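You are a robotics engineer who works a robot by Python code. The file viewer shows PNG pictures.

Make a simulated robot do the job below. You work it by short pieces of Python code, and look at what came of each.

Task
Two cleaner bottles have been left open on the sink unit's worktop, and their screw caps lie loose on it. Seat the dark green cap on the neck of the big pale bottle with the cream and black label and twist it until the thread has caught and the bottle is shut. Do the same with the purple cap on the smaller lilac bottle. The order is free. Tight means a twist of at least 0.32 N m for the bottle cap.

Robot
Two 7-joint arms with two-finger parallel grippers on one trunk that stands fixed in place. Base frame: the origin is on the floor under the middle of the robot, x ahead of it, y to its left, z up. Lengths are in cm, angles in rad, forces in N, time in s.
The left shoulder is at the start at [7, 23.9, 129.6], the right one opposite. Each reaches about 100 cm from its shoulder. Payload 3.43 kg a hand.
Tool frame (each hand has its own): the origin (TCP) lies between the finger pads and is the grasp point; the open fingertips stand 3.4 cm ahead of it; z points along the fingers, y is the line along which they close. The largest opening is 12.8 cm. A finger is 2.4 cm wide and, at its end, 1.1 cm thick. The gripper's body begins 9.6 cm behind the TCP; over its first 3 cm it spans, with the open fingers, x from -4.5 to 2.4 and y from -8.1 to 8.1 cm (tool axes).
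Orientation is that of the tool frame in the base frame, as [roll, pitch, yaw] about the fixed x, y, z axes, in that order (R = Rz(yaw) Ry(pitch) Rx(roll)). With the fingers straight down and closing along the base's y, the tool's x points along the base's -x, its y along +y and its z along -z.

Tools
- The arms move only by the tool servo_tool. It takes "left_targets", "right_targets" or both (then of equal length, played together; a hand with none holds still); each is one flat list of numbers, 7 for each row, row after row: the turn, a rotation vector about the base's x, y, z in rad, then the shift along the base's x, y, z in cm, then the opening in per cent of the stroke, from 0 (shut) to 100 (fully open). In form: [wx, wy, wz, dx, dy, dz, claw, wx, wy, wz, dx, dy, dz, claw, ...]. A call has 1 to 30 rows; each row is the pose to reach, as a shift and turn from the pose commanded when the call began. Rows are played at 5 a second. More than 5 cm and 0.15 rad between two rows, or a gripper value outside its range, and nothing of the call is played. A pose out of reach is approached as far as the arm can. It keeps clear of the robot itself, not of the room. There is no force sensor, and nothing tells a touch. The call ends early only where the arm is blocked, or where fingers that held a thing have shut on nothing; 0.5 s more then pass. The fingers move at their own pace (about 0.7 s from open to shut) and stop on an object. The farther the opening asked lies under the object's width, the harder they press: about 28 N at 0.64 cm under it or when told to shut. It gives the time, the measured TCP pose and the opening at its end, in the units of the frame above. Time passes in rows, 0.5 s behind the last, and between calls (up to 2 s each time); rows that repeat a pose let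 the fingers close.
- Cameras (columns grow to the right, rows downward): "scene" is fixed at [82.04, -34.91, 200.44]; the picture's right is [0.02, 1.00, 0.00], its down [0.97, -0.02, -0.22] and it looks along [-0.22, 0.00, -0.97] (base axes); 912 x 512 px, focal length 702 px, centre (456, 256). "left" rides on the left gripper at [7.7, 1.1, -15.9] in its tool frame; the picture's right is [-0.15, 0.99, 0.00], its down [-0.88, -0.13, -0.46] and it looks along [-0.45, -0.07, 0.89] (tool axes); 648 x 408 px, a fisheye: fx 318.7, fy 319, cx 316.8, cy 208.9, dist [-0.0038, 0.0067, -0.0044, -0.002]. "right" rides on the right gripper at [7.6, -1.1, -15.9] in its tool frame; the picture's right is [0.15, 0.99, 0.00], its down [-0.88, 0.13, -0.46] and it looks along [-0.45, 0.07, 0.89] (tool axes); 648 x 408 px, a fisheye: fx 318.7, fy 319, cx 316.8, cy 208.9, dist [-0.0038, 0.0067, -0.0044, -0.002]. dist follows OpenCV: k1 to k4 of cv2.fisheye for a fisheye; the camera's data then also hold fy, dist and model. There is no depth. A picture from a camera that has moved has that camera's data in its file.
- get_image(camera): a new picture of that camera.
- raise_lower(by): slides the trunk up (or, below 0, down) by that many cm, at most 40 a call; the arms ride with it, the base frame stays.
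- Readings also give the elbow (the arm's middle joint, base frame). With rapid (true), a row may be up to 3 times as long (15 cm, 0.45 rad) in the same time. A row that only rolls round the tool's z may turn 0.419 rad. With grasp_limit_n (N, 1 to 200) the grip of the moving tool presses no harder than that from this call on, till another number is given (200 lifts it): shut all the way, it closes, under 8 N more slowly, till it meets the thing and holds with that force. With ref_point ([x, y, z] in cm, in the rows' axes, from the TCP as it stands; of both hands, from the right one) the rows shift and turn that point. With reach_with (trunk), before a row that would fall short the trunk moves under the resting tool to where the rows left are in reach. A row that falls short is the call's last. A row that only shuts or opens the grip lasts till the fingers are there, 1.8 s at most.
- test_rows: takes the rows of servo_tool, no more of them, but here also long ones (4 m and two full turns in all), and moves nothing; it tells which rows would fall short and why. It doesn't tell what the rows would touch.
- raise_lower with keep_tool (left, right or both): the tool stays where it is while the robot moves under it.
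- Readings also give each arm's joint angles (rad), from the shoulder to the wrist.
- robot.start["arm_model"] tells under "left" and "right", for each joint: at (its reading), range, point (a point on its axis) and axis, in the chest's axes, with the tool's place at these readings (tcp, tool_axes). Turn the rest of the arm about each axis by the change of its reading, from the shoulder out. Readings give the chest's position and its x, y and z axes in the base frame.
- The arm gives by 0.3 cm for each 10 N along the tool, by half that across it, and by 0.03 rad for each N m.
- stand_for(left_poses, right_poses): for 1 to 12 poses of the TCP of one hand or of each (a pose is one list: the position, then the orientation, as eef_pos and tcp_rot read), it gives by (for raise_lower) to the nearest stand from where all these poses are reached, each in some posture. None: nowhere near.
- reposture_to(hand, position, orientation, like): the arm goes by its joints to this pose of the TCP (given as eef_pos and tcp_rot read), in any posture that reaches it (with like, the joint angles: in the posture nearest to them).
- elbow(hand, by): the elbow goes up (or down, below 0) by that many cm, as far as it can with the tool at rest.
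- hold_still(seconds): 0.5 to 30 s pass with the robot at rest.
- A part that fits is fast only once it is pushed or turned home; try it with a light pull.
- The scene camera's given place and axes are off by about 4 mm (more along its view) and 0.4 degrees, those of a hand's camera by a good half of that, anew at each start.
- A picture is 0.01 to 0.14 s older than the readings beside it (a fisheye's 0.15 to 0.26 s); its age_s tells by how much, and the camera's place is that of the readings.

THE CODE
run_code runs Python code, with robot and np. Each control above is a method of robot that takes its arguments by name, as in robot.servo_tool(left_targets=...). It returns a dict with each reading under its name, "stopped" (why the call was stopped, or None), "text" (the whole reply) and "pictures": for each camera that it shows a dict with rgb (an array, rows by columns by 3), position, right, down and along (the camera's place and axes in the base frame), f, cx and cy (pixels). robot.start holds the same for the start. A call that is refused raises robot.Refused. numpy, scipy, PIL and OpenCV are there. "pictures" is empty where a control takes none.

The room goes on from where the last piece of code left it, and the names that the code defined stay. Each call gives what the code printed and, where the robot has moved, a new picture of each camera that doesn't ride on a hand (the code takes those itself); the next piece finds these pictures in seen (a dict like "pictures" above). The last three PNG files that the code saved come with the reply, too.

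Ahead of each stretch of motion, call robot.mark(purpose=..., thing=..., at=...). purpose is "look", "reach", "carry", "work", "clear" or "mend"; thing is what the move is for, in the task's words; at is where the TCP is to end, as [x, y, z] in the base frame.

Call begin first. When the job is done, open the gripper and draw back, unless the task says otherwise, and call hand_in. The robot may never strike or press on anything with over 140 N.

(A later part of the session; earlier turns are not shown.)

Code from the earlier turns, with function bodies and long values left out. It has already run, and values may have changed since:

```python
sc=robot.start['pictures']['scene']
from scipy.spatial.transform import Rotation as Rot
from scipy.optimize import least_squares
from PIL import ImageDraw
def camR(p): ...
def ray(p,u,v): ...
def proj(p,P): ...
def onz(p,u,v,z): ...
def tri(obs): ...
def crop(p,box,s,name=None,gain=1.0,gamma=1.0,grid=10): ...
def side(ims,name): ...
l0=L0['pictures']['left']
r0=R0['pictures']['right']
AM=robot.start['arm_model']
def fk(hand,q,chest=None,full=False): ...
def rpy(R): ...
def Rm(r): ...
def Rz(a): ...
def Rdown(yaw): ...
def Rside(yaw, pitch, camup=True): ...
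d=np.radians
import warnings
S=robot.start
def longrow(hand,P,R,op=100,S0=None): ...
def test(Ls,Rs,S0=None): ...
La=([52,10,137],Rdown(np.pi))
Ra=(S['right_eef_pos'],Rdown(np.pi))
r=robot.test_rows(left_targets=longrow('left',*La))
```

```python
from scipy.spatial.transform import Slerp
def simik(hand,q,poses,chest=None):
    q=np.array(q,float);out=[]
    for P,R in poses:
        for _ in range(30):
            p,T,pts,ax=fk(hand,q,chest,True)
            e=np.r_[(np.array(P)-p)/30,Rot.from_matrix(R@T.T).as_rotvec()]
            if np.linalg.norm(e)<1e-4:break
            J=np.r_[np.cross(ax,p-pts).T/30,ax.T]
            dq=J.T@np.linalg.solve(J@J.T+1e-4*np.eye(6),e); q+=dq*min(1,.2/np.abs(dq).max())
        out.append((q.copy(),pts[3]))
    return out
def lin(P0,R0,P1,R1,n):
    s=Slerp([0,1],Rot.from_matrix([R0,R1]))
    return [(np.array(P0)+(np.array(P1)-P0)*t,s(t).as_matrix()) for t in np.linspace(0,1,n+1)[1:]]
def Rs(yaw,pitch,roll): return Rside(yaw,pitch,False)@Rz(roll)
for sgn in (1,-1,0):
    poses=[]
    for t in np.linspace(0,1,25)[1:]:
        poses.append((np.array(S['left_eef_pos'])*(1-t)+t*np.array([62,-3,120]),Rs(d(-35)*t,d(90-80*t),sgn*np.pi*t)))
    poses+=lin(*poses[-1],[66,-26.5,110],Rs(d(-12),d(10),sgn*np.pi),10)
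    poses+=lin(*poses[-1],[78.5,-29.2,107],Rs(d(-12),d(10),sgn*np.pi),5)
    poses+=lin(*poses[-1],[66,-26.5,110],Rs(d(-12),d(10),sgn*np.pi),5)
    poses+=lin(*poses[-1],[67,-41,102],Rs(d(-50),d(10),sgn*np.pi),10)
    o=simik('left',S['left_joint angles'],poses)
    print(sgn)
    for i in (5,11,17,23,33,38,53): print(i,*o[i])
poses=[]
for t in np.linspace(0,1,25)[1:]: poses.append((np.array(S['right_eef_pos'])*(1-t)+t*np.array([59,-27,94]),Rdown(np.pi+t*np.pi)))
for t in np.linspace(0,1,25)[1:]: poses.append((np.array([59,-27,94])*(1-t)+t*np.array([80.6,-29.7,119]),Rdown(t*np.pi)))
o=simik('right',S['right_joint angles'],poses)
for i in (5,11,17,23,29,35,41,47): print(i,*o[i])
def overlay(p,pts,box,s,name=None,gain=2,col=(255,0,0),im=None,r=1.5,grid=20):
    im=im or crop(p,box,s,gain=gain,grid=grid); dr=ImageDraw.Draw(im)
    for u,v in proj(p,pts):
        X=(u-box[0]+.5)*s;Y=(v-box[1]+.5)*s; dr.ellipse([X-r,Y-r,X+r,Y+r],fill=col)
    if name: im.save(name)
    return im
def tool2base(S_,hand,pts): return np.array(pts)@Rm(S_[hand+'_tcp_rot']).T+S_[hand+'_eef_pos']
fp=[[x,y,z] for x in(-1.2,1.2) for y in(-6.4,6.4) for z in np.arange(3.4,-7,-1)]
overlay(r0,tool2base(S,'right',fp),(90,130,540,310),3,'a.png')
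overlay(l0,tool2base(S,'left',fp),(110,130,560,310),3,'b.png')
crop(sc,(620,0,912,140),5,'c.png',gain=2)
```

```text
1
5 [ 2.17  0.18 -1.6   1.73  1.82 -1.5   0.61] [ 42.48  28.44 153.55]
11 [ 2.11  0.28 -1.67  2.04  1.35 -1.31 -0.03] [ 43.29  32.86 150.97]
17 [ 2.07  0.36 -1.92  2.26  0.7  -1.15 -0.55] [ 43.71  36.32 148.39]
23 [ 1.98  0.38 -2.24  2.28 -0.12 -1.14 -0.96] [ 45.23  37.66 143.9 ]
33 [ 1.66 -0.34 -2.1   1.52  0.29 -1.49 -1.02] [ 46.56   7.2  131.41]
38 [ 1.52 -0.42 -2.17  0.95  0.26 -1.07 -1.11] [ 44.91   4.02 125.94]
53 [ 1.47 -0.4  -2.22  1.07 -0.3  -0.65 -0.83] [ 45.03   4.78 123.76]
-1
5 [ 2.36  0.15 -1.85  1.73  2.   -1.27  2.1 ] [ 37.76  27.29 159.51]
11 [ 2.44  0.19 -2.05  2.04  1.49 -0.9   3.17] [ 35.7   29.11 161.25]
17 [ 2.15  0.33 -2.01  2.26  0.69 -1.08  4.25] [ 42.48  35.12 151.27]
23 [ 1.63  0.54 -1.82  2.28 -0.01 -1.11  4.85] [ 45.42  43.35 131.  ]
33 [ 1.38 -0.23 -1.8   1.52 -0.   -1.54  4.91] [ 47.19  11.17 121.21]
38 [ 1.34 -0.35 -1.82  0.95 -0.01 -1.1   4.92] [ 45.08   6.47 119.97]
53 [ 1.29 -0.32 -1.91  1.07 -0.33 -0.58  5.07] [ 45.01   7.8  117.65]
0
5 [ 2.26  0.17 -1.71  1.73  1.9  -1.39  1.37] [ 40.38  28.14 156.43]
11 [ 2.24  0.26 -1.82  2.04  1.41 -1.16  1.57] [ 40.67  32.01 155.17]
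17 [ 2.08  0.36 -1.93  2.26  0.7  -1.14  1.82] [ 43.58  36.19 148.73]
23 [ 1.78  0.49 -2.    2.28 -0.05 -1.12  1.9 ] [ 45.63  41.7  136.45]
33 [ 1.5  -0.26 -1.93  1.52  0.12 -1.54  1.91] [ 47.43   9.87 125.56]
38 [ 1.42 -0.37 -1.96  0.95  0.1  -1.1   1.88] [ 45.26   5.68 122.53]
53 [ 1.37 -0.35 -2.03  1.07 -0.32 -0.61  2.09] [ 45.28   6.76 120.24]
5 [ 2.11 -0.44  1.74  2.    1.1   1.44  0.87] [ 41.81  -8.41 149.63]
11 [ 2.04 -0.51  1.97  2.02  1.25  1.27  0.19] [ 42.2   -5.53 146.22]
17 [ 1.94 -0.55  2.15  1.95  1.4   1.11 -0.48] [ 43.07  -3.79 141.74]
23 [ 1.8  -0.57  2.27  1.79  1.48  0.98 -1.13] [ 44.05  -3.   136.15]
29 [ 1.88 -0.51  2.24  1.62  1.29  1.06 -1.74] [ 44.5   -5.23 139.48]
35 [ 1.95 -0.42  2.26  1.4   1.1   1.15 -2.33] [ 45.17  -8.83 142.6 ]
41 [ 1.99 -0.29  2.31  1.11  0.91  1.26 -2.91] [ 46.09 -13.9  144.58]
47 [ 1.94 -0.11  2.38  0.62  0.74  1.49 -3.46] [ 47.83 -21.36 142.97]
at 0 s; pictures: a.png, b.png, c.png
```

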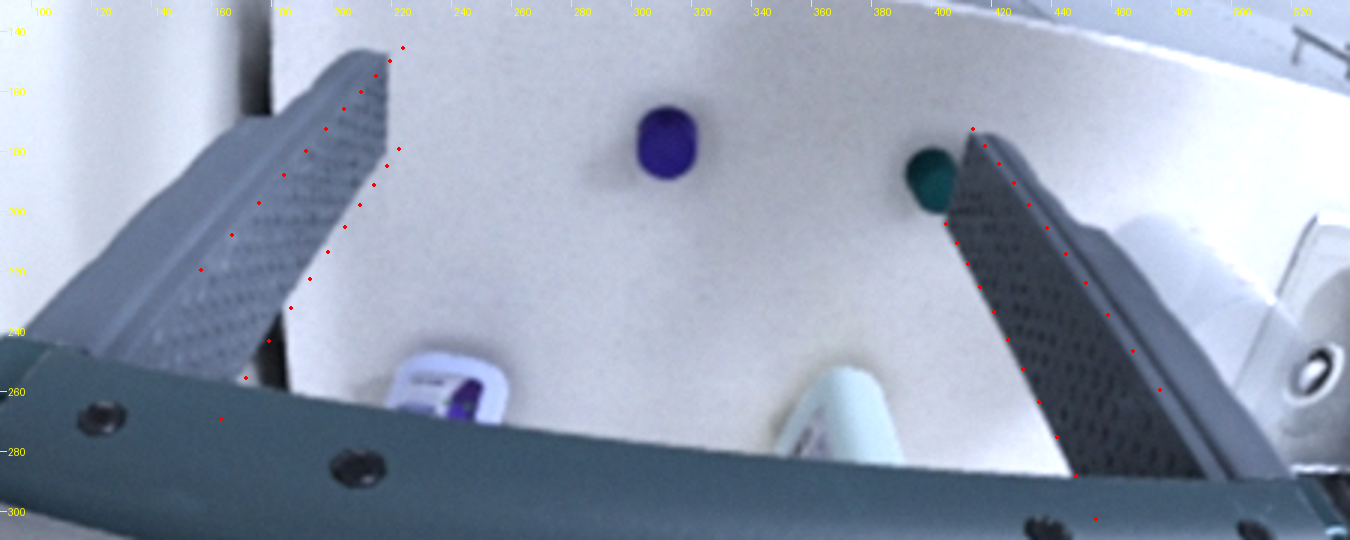

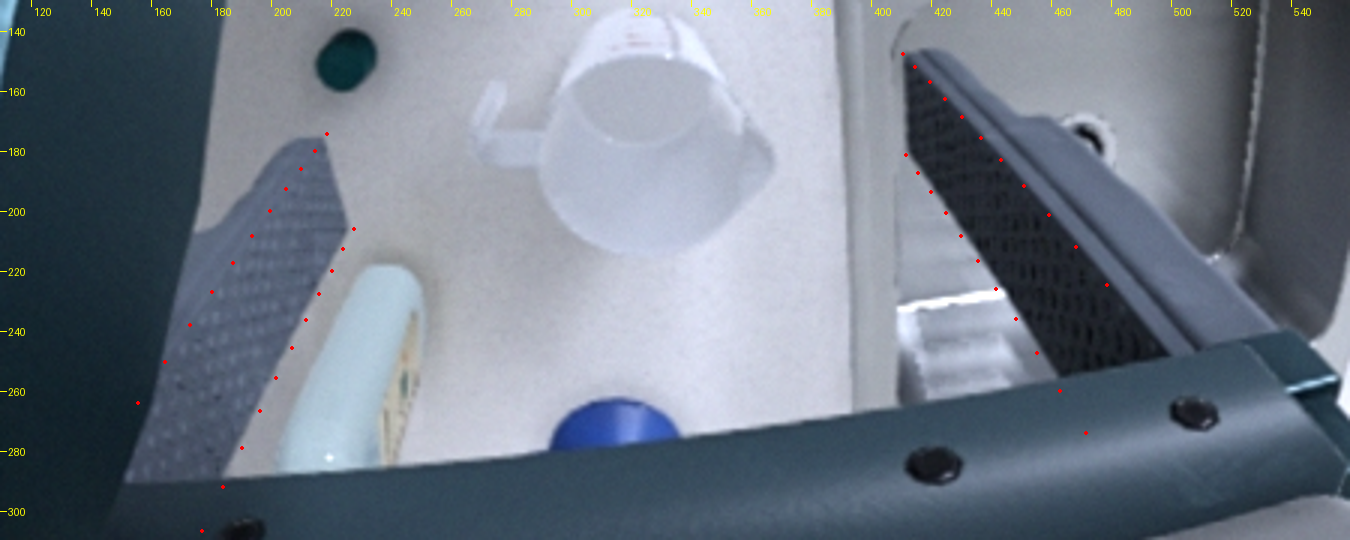

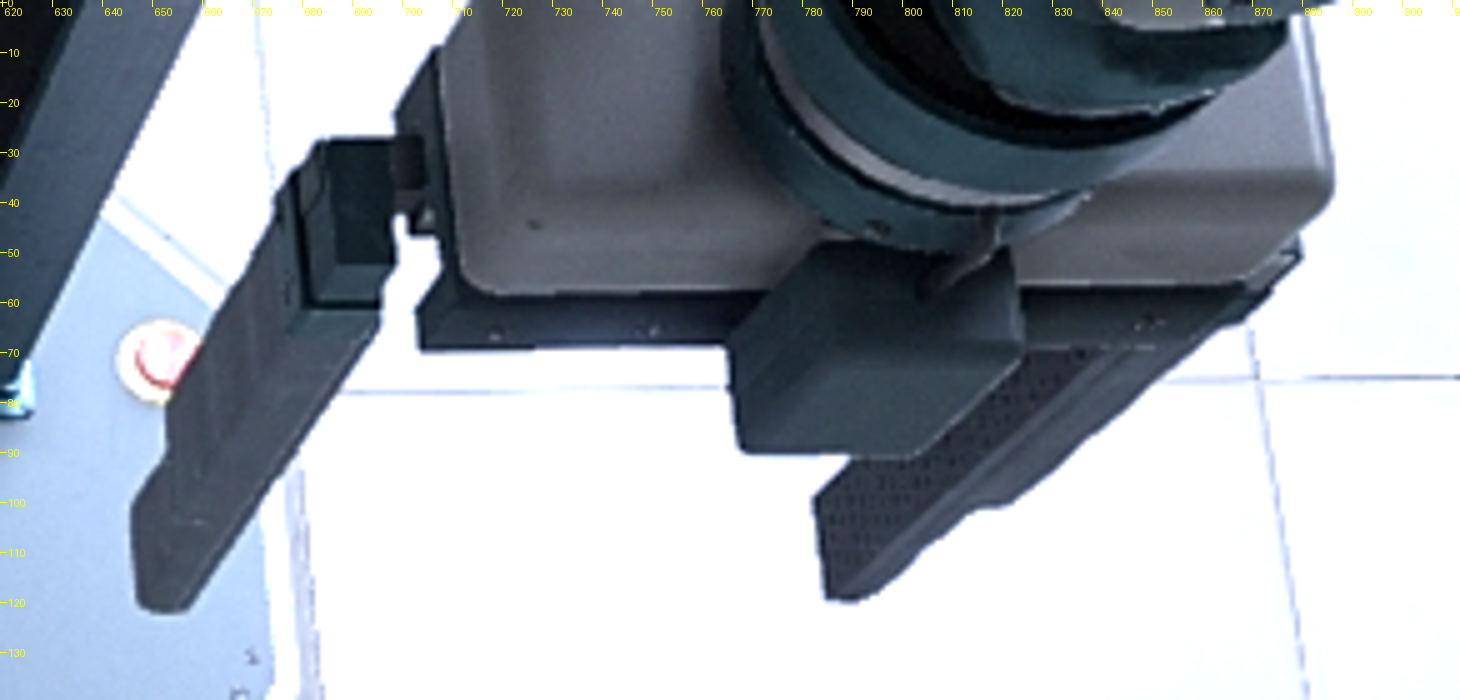

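```python
from scipy.interpolate import PchipInterpolator, CubicSpline
CMD={h:dict(P=np.array(S[h+'_eef_pos'],float),R=Rdown(np.pi),o=100.) for h in('left','right')}
ST=S
def mj(t): t=np.clip(t,0,1); return t*t*(3-2*t)
def trap(t,a=0.2):
    t=np.clip(t,0,1); v=1/(1-a)
    return np.where(t<a,v*t*t/(2*a),np.where(t>1-a,1-v*(1-t)**2/(2*a),v*(t-a/2)))
def rows(hand,poses):
    c=CMD[hand];out=[]
    for P,R,o in poses: out+=[float(x) for x in list(Rot.from_matrix(R@c['R'].T).as_rotvec())+list(np.array(P)-c['P'])+[o]]
    return out
def steps(hand,poses):
    pp=[(CMD[hand]['P'],CMD[hand]['R'],0)]+list(poses)
    return round(max(np.linalg.norm(np.array(a[0])-b[0]) for a,b in zip(pp,pp[1:])),2),round(max(Rot.from_matrix(a[1]@b[1].T).magnitude() for a,b in zip(pp,pp[1:])),3)
def kwrows(L,R):
    kw={}
    if L: kw['left_targets']=rows('left',L)
    if R: kw['right_targets']=rows('right',R)
    return kw
def tst(L=None,R=None):
    try: t=robot.test_rows(**kwrows(L,R))['text']
    except robot.Refused as e: t='REF '+str(e)
    return t,L and steps('left',L),R and steps('right',R)
def report(r,hands=('left','right')):
    print('t',r['t'],'stopped',r['stopped'],'chest',r.get('chest position'))
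    for h in hands:
        if h+'_eef_pos' not in r: continue
        e=Rot.from_matrix(Rm(r[h+'_tcp_rot'])@CMD[h]['R'].T).as_rotvec()
        print(h,r[h+'_eef_pos'],'err',np.array(r[h+'_eef_pos'])-CMD[h]['P'],'rot err mrad',e*1000,'open',r[h+'_opening'],'\n   q',r[h+'_joint angles'],'elbow',r[h+'_elbow'])
LOG=[]
def go(L=None,R=None,**k):
    global ST
    r=robot.servo_tool(**kwrows(L,R),**k)
    for h,p in(('left',L),('right',R)):
        if p: CMD[h]=dict(P=np.array(p[-1][0],float),R=p[-1][1],o=p[-1][2])
    ST=r; LOG.append(r); report(r)
    if r['stopped']: print(r['text'])
    return r
def pic(n): return robot.get_image(camera=n)['pictures'][n]
def bez(pts,t):
    p=np.array(pts,float)
    while len(p)>1: p=p[:-1]*(1-t)+p[1:]*t
    return p[0]
n=28; L1=[];R1=[]
for t in np.linspace(0,1,n+1)[1:]:
    s=float(trap(t,0.1))
    L1.append((bez([CMD['left']['P'],[56,4,133],[63,-3,119]],s),Rs(d(-20)*s,d(90-82*s),np.pi*s),100))
    s=float(mj(t))
    R1.append((bez([CMD['right']['P'],[57,-40,122],[59,-27.2,112],[59,-27.2,101]],s),Rdown(np.pi+(np.pi/2+0.25)*s),100-45*s))
print(tst(L1,R1))
Lw=L1[-1];Rw=R1[-1]
Lp=([66,-26.5,110],Rs(d(-12),d(10),np.pi),100);Lg=([78.5,-29.2,107],Rs(d(-12),d(10),np.pi),100)
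Rg=([59,-27.2,94],Rw[1],50);Ru=([66,-33,122],Rdown(0.8),50);Ro=([80.6,-29.7,121],Rdown(2.3),50)
print(tst(L1[3::4]+[Lw,Lw,Lp,Lg],R1[3::4]+[Rg,Ru,Ro,Ro]))
```

```text
('left hand would fall short: row 2, 3, 4, 5, 6, 9, 25, 26, 27, 28 (row 2: the arm would meet the other arm; short by 0.7 cm and 0.105 rad; another posture of the arm reaches the last pose; with reach_with the robot looks for a place from which the rows are in reach)\nright hand would fall short: row 3, 4, 5, 6 (row 3: the arm would meet the other arm; short by 0.9 cm and 0.035 rad; another posture of the arm reaches the last pose; with reach_with the robot looks for a place from which the rows are in reach)', (np.float64(1.25), 0.15), (np.float64(2.31), 0.097))
('left hand would fall short: row 1, 7, 8, 9, 10, 11 (row 1: the arm would meet the other arm; short by 2.5 cm and 0.384 rad; another posture of the arm reaches the last pose; with reach_with the robot looks for a place from which the rows are in reach)\nright hand would fall short: row 9, 10, 11 (row 9: joint 2, 7 at its end (1 is at the shoulder); short by 11.1 cm and 1.571 rad; another posture of the arm reaches the last pose; with reach_with the robot looks for a place from which the rows are in reach)', (np.float64(25.34), 0.596), (np.float64(29.44), 2.121))
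at 0 s; pictures: scene
```

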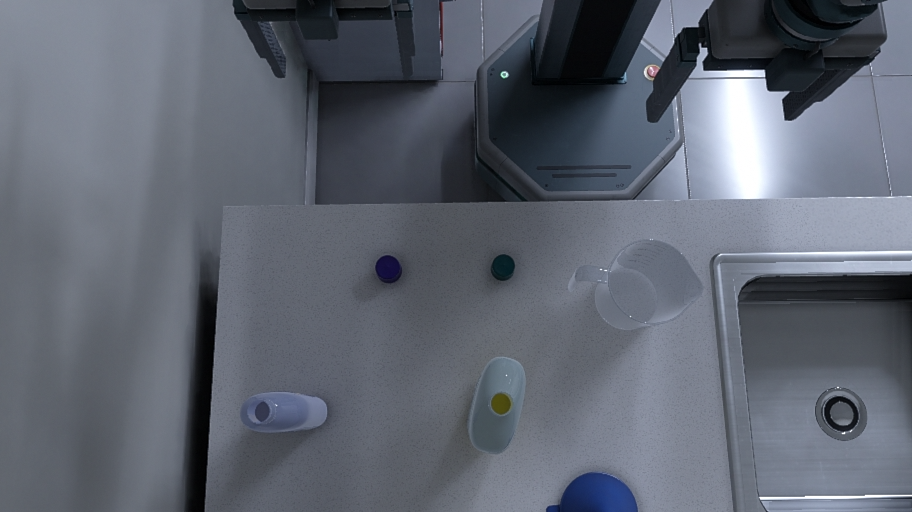

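```python
def ik_elbow(hand,P,R,el,q0,chest=None):
    rg=np.array(AM[hand]['range'])
    def f(q):
        p,T,pts,ax=fk(hand,q,chest,True)
        return np.r_[(p-P),30*Rot.from_matrix(R@T.T).as_rotvec(),0.01*(pts[3]-el)]
    s=least_squares(f,np.clip(q0,rg[:,0]+.01,rg[:,1]-.01),bounds=(rg[:,0],rg[:,1])); return s.x,fk(hand,s.x,chest,True)[2][3]
q0=np.array(S['right_joint angles'])
Pa=np.array([58,-31,114.]);Ra=Rdown(np.pi+1.2)
qa,el=ik_elbow('right',Pa,Ra,np.array([35,-52,150]),q0+np.array([0,1,-.3,0,1,0,-.5]))
print(qa,el)
for t in np.linspace(0,1,11):
    p,T,pts,_=fk('right',q0*(1-t)+qa*t,full=True); print(round(t,1),p,T[:,2],'elbow',pts[3],'wrist',pts[5])
poses=lin(Pa,Ra,[59,-27.2,94],Rdown(1.5*np.pi+.25),10)
poses+=lin(*poses[-1],[66,-31,122],Rdown(0.5),10);poses+=lin(*poses[-1],[80.6,-29.7,119],Rdown(2.8),10)
for o in simik('right',qa,poses)[4::5]:print(*o)
```

```text
[ 2.36 -0.32  2.57  1.84  0.83  0.89  1.1 ] [ 37.93 -11.97 157.04]
0.0 [ 43.6  -46.36 133.21] [ 0. -0. -1.] elbow [ 41.74 -12.85 152.47] wrist [ 43.48 -46.34 156.81]
0.1 [ 44.66 -46.34 130.87] [-0.02  0.01 -1.  ] elbow [ 41.45 -12.91 152.93] wrist [ 45.22 -46.48 154.46]
0.2 [ 45.85 -46.01 128.55] [-0.05  0.01 -1.  ] elbow [ 41.14 -12.94 153.39] wrist [ 46.96 -46.23 152.13]
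0.3 [ 47.15 -45.35 126.29] [-0.07  0.01 -1.  ] elbow [ 40.82 -12.93 153.84] wrist [ 48.69 -45.57 149.84]
0.4 [ 48.56 -44.36 124.1 ] [-0.08  0.01 -1.  ] elbow [ 40.48 -12.88 154.29] wrist [ 50.36 -44.53 147.63]
0.5 [ 50.05 -43.03 122.01] [-0.08  0.   -1.  ] elbow [ 40.12 -12.8  154.74] wrist [ 51.97 -43.11 145.53]
0.6 [ 51.61 -41.34 120.05] [-0.08 -0.   -1.  ] elbow [ 39.73 -12.69 155.19] wrist [ 53.48 -41.33 143.58]
0.7 [ 53.22 -39.3  118.24] [-0.07 -0.   -1.  ] elbow [ 39.32 -12.55 155.64] wrist [ 54.87 -39.2  141.78]
0.8 [ 54.84 -36.89 116.61] [-0.05 -0.01 -1.  ] elbow [ 38.89 -12.38 156.1 ] wrist [ 56.1  -36.75 140.18]
0.9 [ 56.45 -34.13 115.19] [-0.03 -0.01 -1.  ] elbow [ 38.42 -12.19 156.57] wrist [ 57.15 -34.01 138.78]
1.0 [ 58. -31. 114.] [-0.  0. -1.] elbow [ 37.93 -11.97 157.04] wrist [ 58.   -31.02 137.6 ]
[ 2.24 -0.25  2.72  1.85  0.86  0.65  0.8 ] [ 41.79 -14.46 153.1 ]
[ 2.07 -0.17  2.86  1.79  0.85  0.44  0.53] [ 45.76 -17.42 147.14]
[ 2.31 -0.1   2.89  1.7   0.41  0.67 -0.02] [ 40.77 -20.57 156.06]
[ 2.47  0.06  3.02  1.47  0.03  1.   -0.65] [ 36.22 -26.75 161.04]
[ 2.28  0.21  3.33  1.14 -0.3   1.17 -1.57] [ 41.15 -32.09 154.45]
[ 1.99  0.2   3.6   0.62 -0.51  1.44 -2.71] [ 46.84 -31.13 144.14]
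at 0 s; pictures: none, as the robot has not moved
```

```python
rng=np.random.default_rng(0); rg=np.array(AM['right']['range']); sols=[]
for i in range(25):
    qa,el=ik_elbow('right',Pa,Ra,np.array([33,-52,133]),rng.uniform(rg[:,0],rg[:,1]))
    if np.linalg.norm(fk('right',qa)[0]-Pa)<.1 and el[1]<-40 and not any(np.allclose(qa,s,atol=.1) for s in sols): sols.append(qa);print(qa,el)
for qa in sols:
    print('---',qa)
    for t in np.linspace(0,1,6):
        p,T,pts,_=fk('right',q0*(1-t)+qa*t,full=True); print(round(t,1),p,T[:,2],'elbow',pts[3],'wrist',pts[5])
    for o in simik('right',qa,poses)[9::10]:print(*o)
n=30
for Lend in ([63,8,119],[66,5,119],[68,0,119]):
    L1=[];R1=[]
    for t in np.linspace(0,1,n+1)[1:]:
        s=float(trap((t-.05)/.95,0.06))
        L1.append((bez([CMD['left']['P'],[62,15,137],Lend],float(1-(1-t)**2)),Rs(d(-20)*s,d(90-82*s),np.pi*s),100))
        s=float(mj(t))
        R1.append((bez([CMD['right']['P'],[57,-46,122],[59,-27.2,112],[59,-27.2,101]],s),Rdown(np.pi+(np.pi/2+0.25)*s),100-45*s))
    print(tst(L1,R1))
```

```text
[ 1.69  0.92 -1.53  1.84 -1.46  1.69  2.87] [ 35.49 -55.87 133.29]
[-1.15  2.26  1.2   1.84 -1.33  1.46  2.83] [ 34.46 -55.11 140.49]
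[ 1.69  0.92 -1.53  1.84  1.68 -1.69 -0.27] [ 35.48 -55.87 133.29]
[-1.15  2.26  1.2   1.84  1.81 -1.46 -0.31] [ 34.46 -55.12 140.49]
--- [ 1.69  0.92 -1.53  1.84 -1.46  1.69  2.87]
0.0 [ 43.6  -46.36 133.21] [ 0. -0. -1.] elbow [ 41.74 -12.85 152.47] wrist [ 43.48 -46.34 156.81]
0.2 [ 19.43 -51.14 146.68] [-0.45 -0.1  -0.89] elbow [ 44.04 -22.75 151.47] wrist [ 29.95 -48.88 167.68]
0.4 [  8.72 -33.76 158.86] [-0.69  0.26 -0.68] elbow [ 44.72 -31.82 148.72] wrist [ 24.91 -39.83 174.93]
0.6 [ 22.47 -13.12 159.  ] [-0.44  0.63 -0.64] elbow [ 43.92 -40.23 144.45] wrist [ 32.86 -28.07 174.01]
0.8 [ 47.16 -10.86 141.3 ] [-0.04  0.54 -0.84] elbow [ 41.13 -48.29 139.04] wrist [ 48.17 -23.65 161.11]
1.0 [ 58. -31. 114.] [ 0. -0. -1.] elbow [ 35.49 -55.87 133.29] wrist [ 58.01 -31.   137.6 ]
[ 1.4   0.82 -1.66  1.79 -1.73  1.39  2.31] [ 38.13 -53.01 124.05]
[ 1.8   0.75 -1.51  1.47 -1.43  1.8   0.24] [ 39.75 -50.65 137.34]
[ 1.73  0.35 -1.52  0.62 -1.57  1.76 -2.53] [ 47.86 -35.51 136.39]
--- [-1.15  2.26  1.2   1.84 -1.33  1.46  2.83]
0.0 [ 43.6  -46.36 133.21] [ 0. -0. -1.] elbow [ 41.74 -12.85 152.47] wrist [ 43.48 -46.34 156.81]
0.2 [ 17.   -56.95 121.42] [-0.81  0.37 -0.46] elbow [ 48.5  -34.84 126.61] wrist [ 36.   -65.75 132.3 ]
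0.4 [  4.   -54.85 138.75] [-0.48  0.83  0.29] elbow [ 30.09 -53.94 109.34] wrist [ 15.29 -74.4  131.85]
0.6 [ 20.39 -47.86 152.87] [0.32 0.95 0.06] elbow [  9.87 -65.16 118.14] wrist [ 12.81 -70.16 151.46]
0.8 [ 45.6  -40.76 142.9 ] [ 0.4   0.57 -0.71] elbow [ 12.78 -65.59 138.09] wrist [ 36.15 -54.3  159.77]
1.0 [ 58. -31. 114.] [ 0.  0. -1.] elbow [ 34.46 -55.11 140.49] wrist [ 58.01 -31.   137.6 ]
[-1.49  2.37  1.11  1.79 -1.6   1.17  2.33] [ 39.81 -51.64 130.94]
[-1.17  2.4   1.34  1.47 -1.28  1.65  0.21] [ 38.49 -50.35 142.13]
[-1.36  2.79  1.45  0.62 -1.42  1.7  -2.53] [ 47.63 -35.45 137.72]
--- [ 1.69  0.92 -1.53  1.84  1.68 -1.69 -0.27]
0.0 [ 43.6  -46.36 133.21] [ 0. -0. -1.] elbow [ 41.74 -12.85 152.47] wrist [ 43.48 -46.34 156.81]
0.2 [ 24.01 -68.67 156.27] [-0.25 -0.84 -0.48] elbow [ 44.04 -22.75 151.47] wrist [ 29.95 -48.88 167.68]
0.4 [  8.1  -50.64 187.49] [-0.71 -0.46  0.53] elbow [ 44.72 -31.82 148.72] wrist [ 24.9  -39.84 174.92]
0.6 [ 28.73 -12.84 191.55] [-0.17  0.65  0.74] elbow [ 43.92 -40.23 144.45] wrist [ 32.86 -28.08 174.01]
0.8 [ 61.01  -4.85 154.91] [ 0.54  0.8  -0.26] elbow [ 41.13 -48.29 139.04] wrist [ 48.17 -23.66 161.11]
1.0 [ 58. -31. 114.] [ 0. -0. -1.] elbow [ 35.48 -55.87 133.29] wrist [ 58.   -31.01 137.6 ]
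[ 1.4   0.82 -1.66  1.79  1.41 -1.39 -0.83] [ 38.13 -53.02 124.05]
[ 1.8   0.75 -1.51  1.47  1.72 -1.8  -2.9 ] [ 39.75 -50.66 137.34]
[ 1.73  0.35 -1.52  0.62  1.57 -1.76 -5.67] [ 47.86 -35.52 136.39]
--- [-1.15  2.26  1.2   1.84  1.81 -1.46 -0.31]
0.0 [ 43.6  -46.36 133.21] [ 0. -0. -1.] elbow [ 41.74 -12.85 152.47] wrist [ 43.48 -46.34 156.81]
0.2 [ 20.98 -75.05 116.65] [-0.64 -0.39 -0.66] elbow [ 48.5  -34.84 126.61] wrist [ 36.   -65.74 132.3 ]
0.4 [ -2.99 -85.17 142.17] [-0.77 -0.46  0.44] elbow [ 30.09 -53.94 109.34] wrist [ 15.29 -74.39 131.85]
0.6 [ 19.76 -71.39 173.97] [ 0.29 -0.05  0.95] elbow [  9.87 -65.16 118.13] wrist [ 12.81 -70.16 151.45]
0.8 [ 58.46 -47.38 156.37] [ 0.95  0.29 -0.14] elbow [ 12.77 -65.59 138.09] wrist [ 36.15 -54.29 159.77]
1.0 [ 58. -31. 114.] [ 0.  0. -1.] elbow [ 34.46 -55.12 140.49] wrist [ 58.   -31.01 137.6 ]
[-1.49  2.37  1.11  1.79  1.54 -1.17 -0.81] [ 39.8  -51.65 130.94]
[-1.17  2.4   1.34  1.47  1.86 -1.65 -2.94] [ 38.48 -50.35 142.13]
[-1.36  2.79  1.45  0.62  1.72 -1.7  -5.67] [ 47.63 -35.47 137.72]
("left hand would fall short: row 27, 28, 29 (row 27: the arm would meet the robot's body; short by 0.0 cm and 0.227 rad; another posture of the arm reaches the last pose; with reach_with the robot looks for a place from which the rows are in reach)\nright hand would fall short: row 14, 15, 16, 17, 18, 19, 20, 21, 22, 23, 24, 25, 26, 27, 28, 29, 30 (row 14: joint 2, 6 at its end (1 is at the shoulder); short by 1.6 cm and 0.07 rad; another posture of the arm reaches the last pose; with reach_with the robot looks for a place from which the rows are in reach)", (np.float64(3.11), 0.141), (np.float64(2.23), 0.091))
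('left hand would fall short: row 27, 28, 29, 30 (row 27: the arm would meet the other arm; short by 0.3 cm and 5.253 rad; another posture of the arm reaches the last pose; with reach_with the robot looks for a place from which the rows are in reach)\nright hand would fall short: row 14, 15, 16, 17, 18, 19, 20, 21, 22, 23, 24, 25, 26, 27, 28, 29, 30 (row 14: joint 2, 6 at its end (1 is at the shoulder); short by 1.6 cm and 0.07 rad; another posture of the arm reaches the last pose; with reach_with the robot looks for a place from which the rows are in reach)', (np.float64(3.11), 0.141), (np.float64(2.23), 0.091))
('left hand would fall short: row 27, 28, 29, 30 (row 27: the arm would meet the other arm; short by 0.3 cm and 5.655 rad; another posture of the arm reaches the last pose; with reach_with the robot looks for a place from which the rows are in reach)\nright hand would fall short: row 14, 15, 16, 17, 18, 19, 20, 21, 22, 23, 24, 25, 26, 27, 28, 29, 30 (row 14: joint 2, 6 at its end (1 is at the shoulder); short by 1.6 cm and 0.07 rad; another posture of the arm reaches the last pose; with reach_with the robot looks for a place from which the rows are in reach)', (np.float64(3.09), 0.141), (np.float64(2.23), 0.091))
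at 0 s; pictures: scene
```

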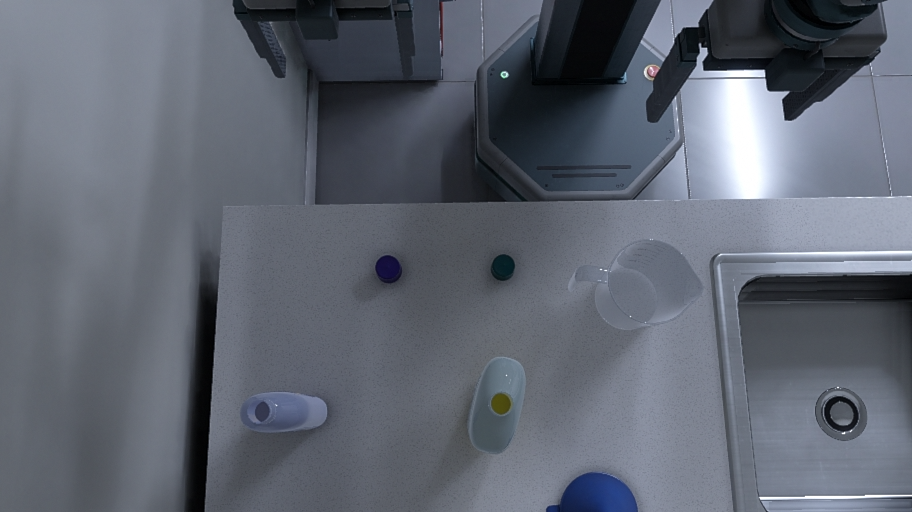

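```python
Pa=np.array([55.5,-29.5,113.]);Ra=Rdown(np.pi+0.4)
qa,el=ik_elbow('right',Pa,Ra,np.array([35,-54,135]),np.array([1.69,.92,-1.53,1.84,-1.46,1.69,-2.5]))
print(qa,el)
robot.mark(purpose='reach',thing='dark green cap',at=[59,-27.2,94])
try:
    r=robot.reposture_to(hand='right',position=Pa.tolist(),orientation=rpy(Ra),like=[float(x) for x in qa])
    CMD['right'].update(P=Pa,R=Ra); ST=r; report(r); print(r['text'])
    r1=pic('right'); S1=r
    crop(r1,(0,0,648,408),2,'a.png',gain=1.6,grid=50)
except robot.Refused as e: print('refused',e)
```

```text
[ 1.78  0.93 -1.65  1.94 -1.43  1.6  -2.53] [ 34.81 -56.21 135.08]
refused it found no way there; nothing moved
at 0 s; pictures: scene
```

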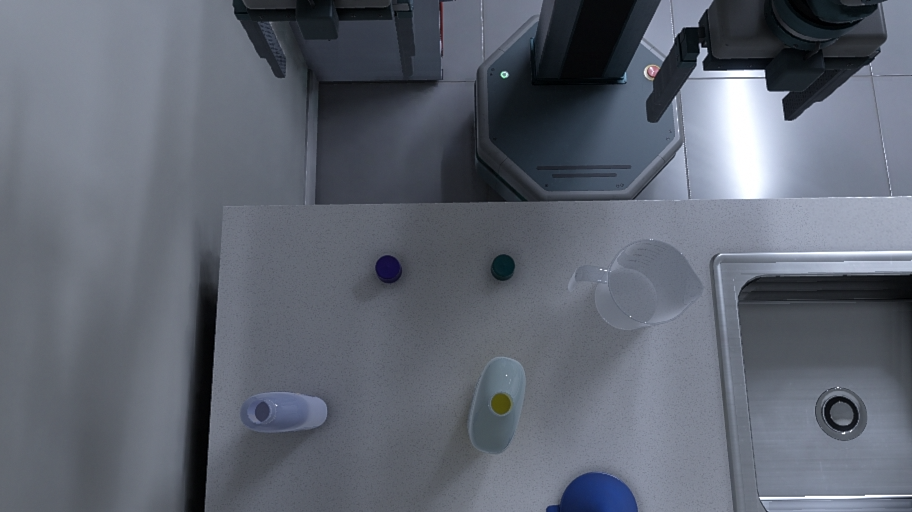

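```python
def Rt(head,pitch): return Rside(head,pitch,True)
NL=np.array([80.9,-59,112.8])
Rg=Rt(d(-35),d(55)); Pg=NL+[0,0,-1.2]-Rg[:,2]*2.2
Ppre=Pg-Rg[:,2]*9
print(Pg,Ppre)
def mk1(Lend,Lhead,Lmid,n=30):
    L1=[];R1=[]
    for t in np.linspace(0,1,n+1)[1:]:
        s=float(trap((t-.05)/.95,0.06))
        L1.append((bez([CMD['left']['P']]+Lmid+[Lend],float(trap(t,.1))),Rs(d(Lhead)*s,d(90-80*s),np.pi*s),100))
        s=float(trap(t,.15))
        R1.append((bez([CMD['right']['P'],[62,-56,134],Ppre],s),Rs(d(-35)*s,d(90-35*s),-np.pi*s),100-40*s))
    return L1,R1
for Lend,Lh,Lm in (([50,-21,113],-45,[[62,8,137],[58,-8,120]]),([52,-16,115],-45,[[62,8,137],[58,-4,120]]),([54,-10,116],-45,[[62,8,137],[58,0,120]])):
    L1,R1=mk1(Lend,Lh,Lm); print(tst(L1,R1))
    for o in simik('left',S['left_joint angles'],[p[:2] for p in L1])[9::10]:print(*o)
for o in simik('right',q0,[p[:2] for p in R1])[4::5]:print(*o)
```

```text
[ 79.87 -58.28 113.4 ] [ 75.64 -55.32 120.77]
('left hand would fall short: row 24, 25, 26, 27, 28, 29, 30 (row 24: joint 5, 7 at its end (1 is at the shoulder); short by 0.4 cm and 0.593 rad; another posture of the arm reaches the last pose; with reach_with the robot looks for a place from which the rows are in reach)', (np.float64(1.94), 0.155), (np.float64(1.52), 0.106))
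[ 2.13  0.31 -1.59  1.78  1.74 -1.48  0.36] [ 42.6   34.05 151.6 ]
[ 1.99  0.26 -1.81  2.22  0.85 -1.2  -0.36] [ 45.89  32.06 146.18]
[ 1.92 -0.17 -2.27  2.21 -0.07 -1.43 -0.77] [ 47.08  14.19 141.79]
('left hand would fall short: row 24, 25, 26, 27, 28, 29, 30 (row 24: joint 3, 5, 7 at its end (1 is at the shoulder); short by 0.2 cm and 0.524 rad; another posture of the arm reaches the last pose; with reach_with the robot looks for a place from which the rows are in reach)', (np.float64(1.64), 0.155), (np.float64(1.52), 0.106))
[ 2.13  0.33 -1.59  1.79  1.74 -1.49  0.36] [ 42.41  34.95 151.47]
[ 1.98  0.36 -1.79  2.25  0.86 -1.18 -0.42] [ 45.15  36.08 145.45]
[ 1.88  0.03 -2.23  2.29 -0.14 -1.35 -0.9 ] [ 48.5   22.81 140.92]
('left hand would fall short: row 24, 25, 26, 27, 28, 29 (row 24: joint 3, 5, 7 at its end (1 is at the shoulder); short by 0.2 cm and 0.419 rad; another posture of the arm reaches the last pose; with reach_with the robot looks for a place from which the rows are in reach)', (np.float64(1.65), 0.155), (np.float64(1.52), 0.106))
[ 2.12  0.36 -1.59  1.81  1.74 -1.49  0.35] [ 42.21  35.89 151.31]
[ 1.97  0.46 -1.78  2.29  0.87 -1.16 -0.5 ] [ 43.99  40.36 144.31]
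[ 1.82  0.27 -2.18  2.35 -0.21 -1.23 -1.05] [ 48.21  32.93 138.23]
[ 2.17 -0.29  1.57  1.79  1.04  1.6   1.35] [ 41.75 -14.92 153.34]
[ 2.19 -0.22  1.68  1.66  1.14  1.49  0.97] [ 41.82 -17.78 154.13]
[ 2.18 -0.17  1.78  1.56  1.23  1.34  0.54] [ 42.54 -19.55 153.47]
[ 2.13 -0.16  1.86  1.5   1.33  1.16  0.07] [ 43.87 -20.19 151.48]
[ 2.04 -0.16  1.93  1.44  1.43  0.96 -0.4 ] [ 45.64 -19.85 148.11]
[ 1.98 -0.18  1.95  1.4   1.48  0.84 -0.65] [ 46.71 -19.35 145.56]
at 0 s; pictures: scene
```

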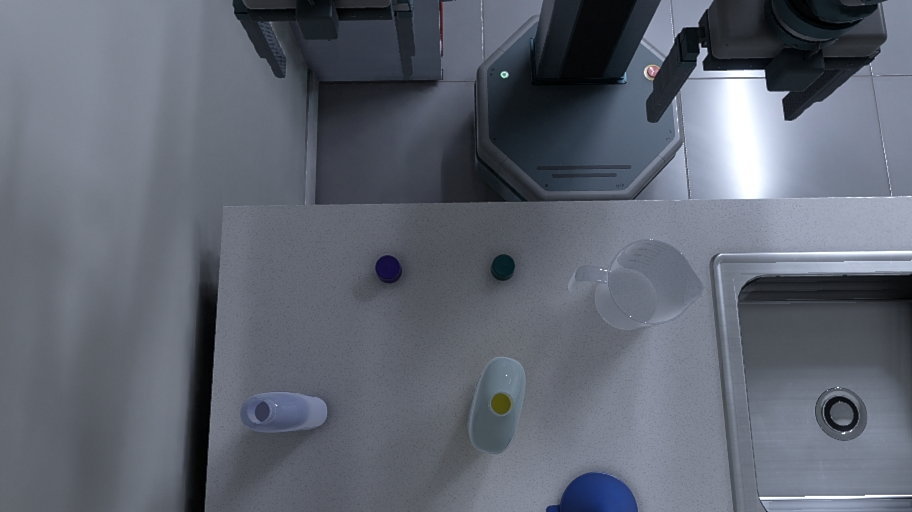

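```python
def short(t): return t.replace(' (1 is at the shoulder)','').replace('; with reach_with the robot looks for a place from which the rows are in reach','').replace('another posture of the arm reaches the last pose','AP')
SP=np.array([66,-36.5])
def Lpose(P,h,p,o=100): return (np.array(P,float),Rt(d(h),d(p)),o)
later=[Lpose([56,-29.5,105],-35,12),Lpose([65.2,-36,102],-35,12),Lpose([56,-29.5,105],-35,12),Lpose([66,-26.5,110],-12,12),Lpose([78.5,-29.2,107],-12,12)]
for Lend,Lh in (([52,-19,114],-45),([60,-12,116],-35)):
  for tp in (0.5,0.7):
    for Lm in ([[66,2,137],[62,-8,120]],[[70,2,150],[66,-12,120]],[[66,4,120],[62,-12,116]]):
        L1=[];n=30
        for t in np.linspace(0,1,n+1)[1:]:
            s=float(trap((t-.05)/.95,0.06)); sp=float(trap(t/tp,.15))
            L1.append((bez([CMD['left']['P']]+Lm+[Lend],float(trap(t,.1))),Rs(d(Lh)*s,d(90-80*sp),np.pi*s),100))
        print(Lend,tp,Lm,short(tst(L1,R1)[0]),steps('left',L1))
ql=np.array(S['left_joint angles'])
Lw=Lpose([53,-19,114],-45,10)
qb,el=ik_elbow('left',Lw[0],Lw[1],np.array([45,25,115]),np.array([1.5,0,-1.8,2.2,-.3,-1.4,-1.2]));print(qb,el)
for t in np.linspace(0,1,6):
    p,T,pts,_=fk('left',ql*(1-t)+qb*t,full=True); print(round(t,1),p,T[:,2],'elbow',pts[3],'wrist',pts[5])
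```

```text
[52, -19, 114] 0.5 [[66, 2, 137], [62, -8, 120]] left hand would fall short: row 2, 3, 24, 25, 26, 27, 28, 29, 30 (row 2: the arm would meet the other arm; short by 0.9 cm and 0.07 rad; AP) (np.float64(1.77), 0.182)
[52, -19, 114] 0.5 [[70, 2, 150], [66, -12, 120]] left hand would fall short: row 3, 4, 24, 25, 26, 27, 28, 29, 30 (row 3: the arm would meet the other arm; short by 1.4 cm and 0.105 rad; AP) (np.float64(2.03), 0.182)
[52, -19, 114] 0.5 [[66, 4, 120], [62, -12, 116]] left hand would fall short: row 24, 25, 26, 27, 28, 29, 30 (row 24: the arm would meet the robot's body; short by 0.2 cm and 0.733 rad; AP) (np.float64(2.3), 0.182)
[52, -19, 114] 0.7 [[66, 2, 137], [62, -8, 120]] left hand would fall short: row 24, 25, 26, 27, 28, 29, 30 (row 24: the arm would meet the robot's body; short by 0.2 cm and 0.75 rad; AP) (np.float64(1.77), 0.166)
[52, -19, 114] 0.7 [[70, 2, 150], [66, -12, 120]] left hand would fall short: row 24, 25, 26, 27, 28, 29, 30 (row 24: the arm would meet the robot's body; short by 0.3 cm and 0.75 rad; AP) (np.float64(2.03), 0.166)
[52, -19, 114] 0.7 [[66, 4, 120], [62, -12, 116]] left hand would fall short: row 24, 25, 26, 27, 28, 29, 30 (row 24: the arm would meet the robot's body; short by 0.2 cm and 0.733 rad; AP) (np.float64(2.3), 0.166)
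[60, -12, 116] 0.5 [[66, 2, 137], [62, -8, 120]] left hand would fall short: row 2, 3, 25, 26, 27, 28, 29, 30 (row 2: the arm would meet the other arm; short by 0.9 cm and 0.07 rad; AP) (np.float64(1.53), 0.177)
[60, -12, 116] 0.5 [[70, 2, 150], [66, -12, 120]] left hand would fall short: row 3, 4, 25, 26, 27, 28, 29, 30 (row 3: the arm would meet the other arm; short by 1.3 cm and 0.087 rad; AP) (np.float64(1.97), 0.177)
[60, -12, 116] 0.5 [[66, 4, 120], [62, -12, 116]] left hand would fall short: row 25, 26, 27, 28, 29, 30 (row 25: the arm would meet the robot's body; short by 0.1 cm and 0.611 rad; AP) (np.float64(2.3), 0.177)
[60, -12, 116] 0.7 [[66, 2, 137], [62, -8, 120]] left hand would fall short: row 25, 26, 27, 28, 29, 30 (row 25: the arm would meet the robot's body; short by 0.1 cm and 0.611 rad; AP) (np.float64(1.53), 0.16)
[60, -12, 116] 0.7 [[70, 2, 150], [66, -12, 120]] left hand would fall short: row 25, 26, 27, 28, 29, 30 (row 25: the arm would meet the robot's body; short by 0.1 cm and 0.611 rad; AP) (np.float64(1.97), 0.16)
[60, -12, 116] 0.7 [[66, 4, 120], [62, -12, 116]] left hand would fall short: row 25, 26, 27, 28, 29, 30 (row 25: the arm would meet the robot's body; short by 0.1 cm and 0.611 rad; AP) (np.float64(2.3), 0.16)
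[ 1.2   0.2  -1.58  2.2  -0.1  -1.22 -1.79] [ 46.85  29.43 114.31]
0.0 [ 51.26  -7.22 137.37] [ 0.  0. -1.] elbow [ 40.83  24.6  156.19] wrist [ 51.24  -7.22 160.97]
0.2 [ 58.72  -6.48 126.89] [ 0.26  0.04 -0.97] elbow [ 45.54  25.57 148.68] wrist [ 52.65  -7.48 149.67]
0.4 [ 62.93  -8.24 118.73] [ 0.49 -0.05 -0.87] elbow [ 48.59  26.53 140.36] wrist [ 51.31  -7.15 139.24]
0.6 [ 63.23 -12.13 113.48] [ 0.66 -0.25 -0.71] elbow [ 49.85  27.5  131.6 ] wrist [ 47.76  -6.22 130.29]
0.8 [ 59.61 -16.49 111.82] [ 0.72 -0.5  -0.48] elbow [ 49.25  28.47 122.79] wrist [ 42.62  -4.69 123.18]
1.0 [ 53. -19. 114.] [ 0.7  -0.7  -0.17] elbow [ 46.85  29.43 114.31] wrist [ 36.57  -2.56 118.1 ]
at 0 s; pictures: scene
```

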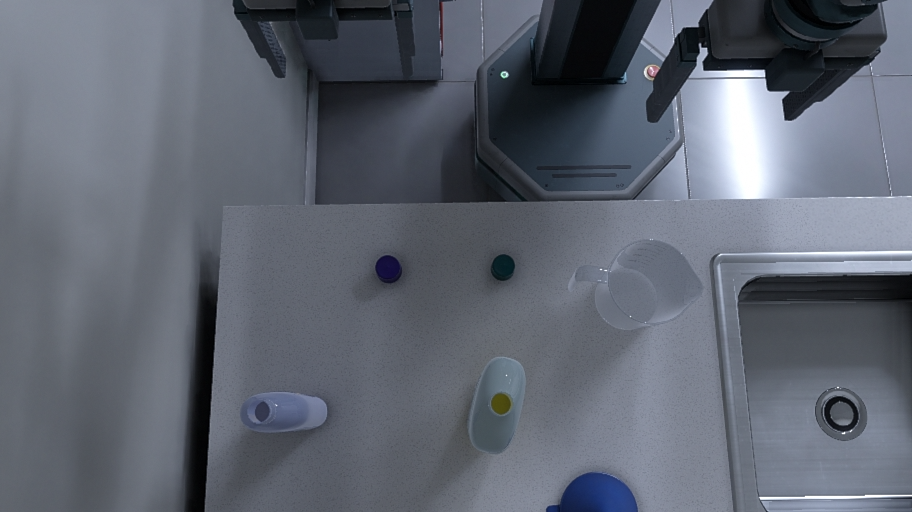

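```python
def Lpose(P,h,p,o=100): return (np.array(P,float),Rs(d(h),d(p),0),o)
later=[Lpose([56,-29.5,106],-35,15),Lpose([65.2,-36,102],-35,15),Lpose([56,-29.5,106],-35,15),Lpose([66,-26.5,111],-12,15),Lpose([78.5,-29.2,107],-12,15)]
n=24
for Lend,Lh in (([50,-20,117],-45),([54,-15,121],-40)):
    L1=[];R1=[]
    for t in np.linspace(0,1,n+1)[1:]:
        s=float(trap((t-.05)/.95,0.2))
        L1.append((bez([CMD['left']['P'],[58,-3,134],Lend],float(trap(t,.1))),Rs(d(Lh)*s,d(90-75*s),0),100))
        s=float(trap(t,.15))
        R1.append((bez([CMD['right']['P'],[62,-56,134],Ppre],s),Rs(d(-35)*s,d(90-35*s),-np.pi*s),100-40*s))
    print(short(tst(L1,R1)[0]),steps('left',L1),steps('right',R1))
    print(short(tst(L1+later,R1+[R1[-1]]*5)[0]))
Rset=Rt(d(20),d(55)); Pset=np.r_[SP,111.6]-Rset[:,2]*2.2
Rl=[(Pg,Rg,60),(Pg+[0,0,3],Rg,60),(Pset+[0,0,3],Rset,60),(Pset,Rset,60),(Pset-6*Rset[:,2],Rset,60),([57,-44,116],Rdown(1.7),60),([58.9,-45.3,104],Rdown(2.9),60),([58.9,-45.3,94],Rdown(2.9),60),([58.9,-45.3,120],Rdown(2.9),60),([66,-36.5,120],Rdown(2.9),60),([66,-36.5,120],Rdown(2.9),60),([66,-36.5,114],Rdown(2.9),60)]
print(short(tst(L1[1::2]+[L1[-1]]*9+later[:2]+[later[1]],R1[1::2]+Rl)[0]))
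```

```text
every row is in reach (np.float64(2.11), 0.084) (np.float64(1.89), 0.132)
every row is in reach
every row is in reach (np.float64(1.51), 0.081) (np.float64(1.89), 0.132)
every row is in reach
right hand would fall short: row 15, 16, 17, 18, 19, 22 (row 15: joint 7 at its end; short by 9.7 cm and 2.007 rad; AP)
at 0 s; pictures: scene
```

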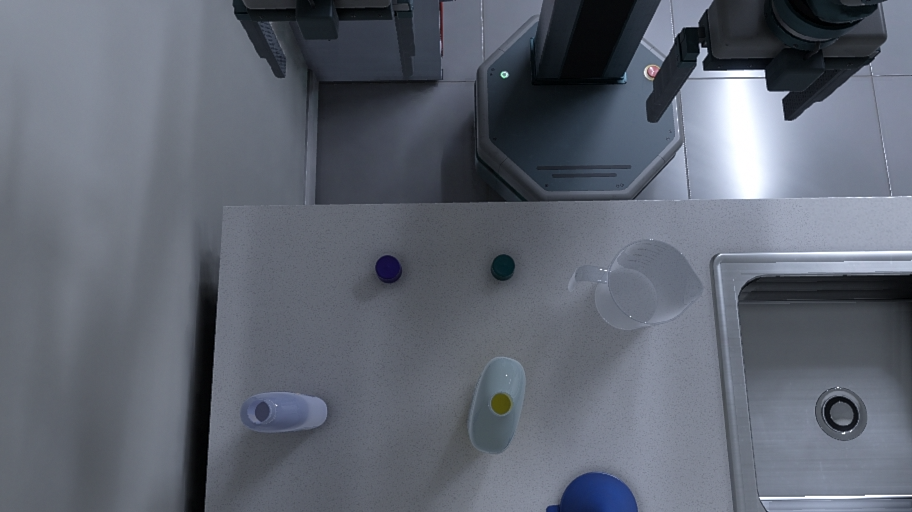

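```python
def rows(hand,poses):
    c=CMD[hand];out=[];prev=np.zeros(3)
    for P,R,o in poses:
        v=Rot.from_matrix(R@c['R'].T).as_rotvec(); a=np.linalg.norm(v)
        if a>1e-6: v=min([v/a*(a+k*2*np.pi) for k in(-1,0,1)],key=lambda w:np.linalg.norm(w-prev))
        prev=v
        out+=[float(x) for x in list(v)+list(np.array(P)-c['P'])+[o]]
    return out
print(short(tst(L1[1::2]+[L1[-1]]*9+later[:2]+[later[1]],R1[1::2]+Rl)[0]))
def Lpose(P,h,p,o=100): return (np.array(P,float),Rt(d(h),d(p)),o)
later=[Lpose([56,-29.5,105],-35,5),Lpose([65.2,-36,103],-35,5),Lpose([56,-29.5,105],-35,5),Lpose([66,-26.5,111],-12,10),Lpose([78.5,-29.2,108],-12,10)]
n=30
for Lend,Lh in (([50,-20,112],-45),([52,-18,113],-42)):
    L1=[];R1=[]
    for t in np.linspace(0,1,n+1)[1:]:
        s=float(trap((t-.02)/.98,0.05))
        L1.append((bez([CMD['left']['P'],[64,4,137],[56,-14,124],Lend],float(trap(t,.05))),Rs(d(Lh)*s,d(90-84*s),np.pi*s),100))
        s=float(trap(t,.15))
        R1.append((bez([CMD['right']['P'],[62,-56,134],Ppre],s),Rs(d(-35)*s,d(90-35*s),-np.pi*s),100-40*s))
    print(short(tst(L1,R1)[0]),steps('left',L1),steps('right',R1))
    print(short(tst(L1[1::2]+later,R1[1::2]+[R1[-1]]*5)[0]))
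    print(short(tst(L1[1::2]+[L1[-1]]*9+later[:2]+[later[1]],R1[1::2]+Rl)[0]))
```

```text
right hand would fall short: row 19, 20, 21, 22, 23, 24 (row 19: joint 3, 7 at its end; short by 7.7 cm and 0.75 rad; AP)
every row is in reach (np.float64(1.69), 0.15) (np.float64(1.52), 0.106)
every row is in reach
right hand would fall short: row 22, 23, 24, 25, 26, 27 (row 22: joint 3, 7 at its end; short by 7.6 cm and 0.75 rad; AP)
every row is in reach (np.float64(1.53), 0.148) (np.float64(1.52), 0.106)
every row is in reach
right hand would fall short: row 22, 23, 24, 25, 26, 27 (row 22: joint 3, 7 at its end; short by 7.6 cm and 0.75 rad; AP)
at 0 s; pictures: scene
```

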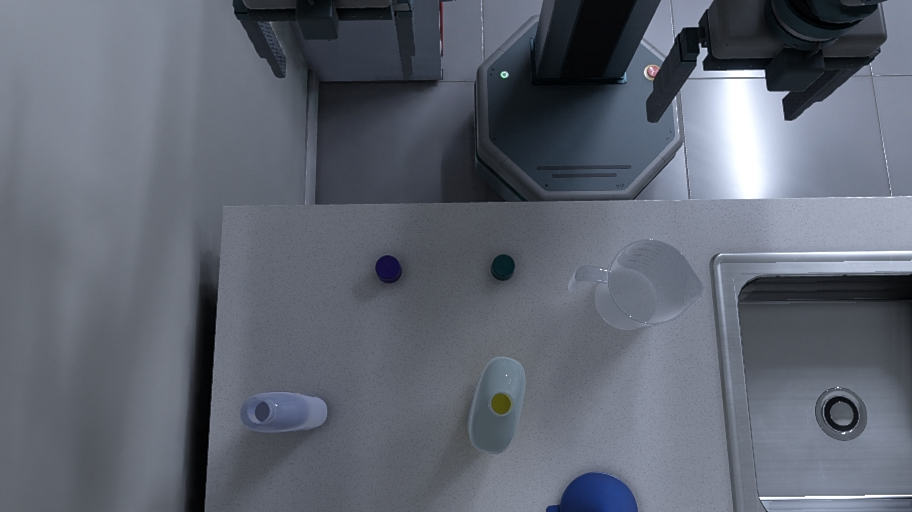

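```python
robot.mark(purpose='reach',thing='smaller lilac bottle',at=Pg.tolist())
S1=go(L1,R1)
r1=pic('right');l1=pic('left')
crop(r1,(0,0,648,408),2,'a.png',gain=1.6,grid=50);crop(l1,(0,0,648,408),2,'b.png',gain=1.6,grid=50)
```

```text
t 7.5 stopped None chest [0.61, -0.02, 129.47]
left [51.84, -17.87, 113.08] err [-0.16  0.13  0.08] rot err mrad [3.9  1.96 1.55] open 12.81 
   q [1.852, -0.094, -2.288, 2.244, -0.164, -1.525, -0.826] elbow [48.0, 17.53, 139.32]
right [75.58, -55.24, 120.96] err [-0.06  0.08  0.19] rot err mrad [ 7.03  3.45 -0.51] open 7.69 
   q [1.993, -0.187, 1.948, 1.419, 1.478, 0.853, -0.661] elbow [46.27, -18.68, 145.71]
at 7 s; pictures: scene, a.png, b.png
```

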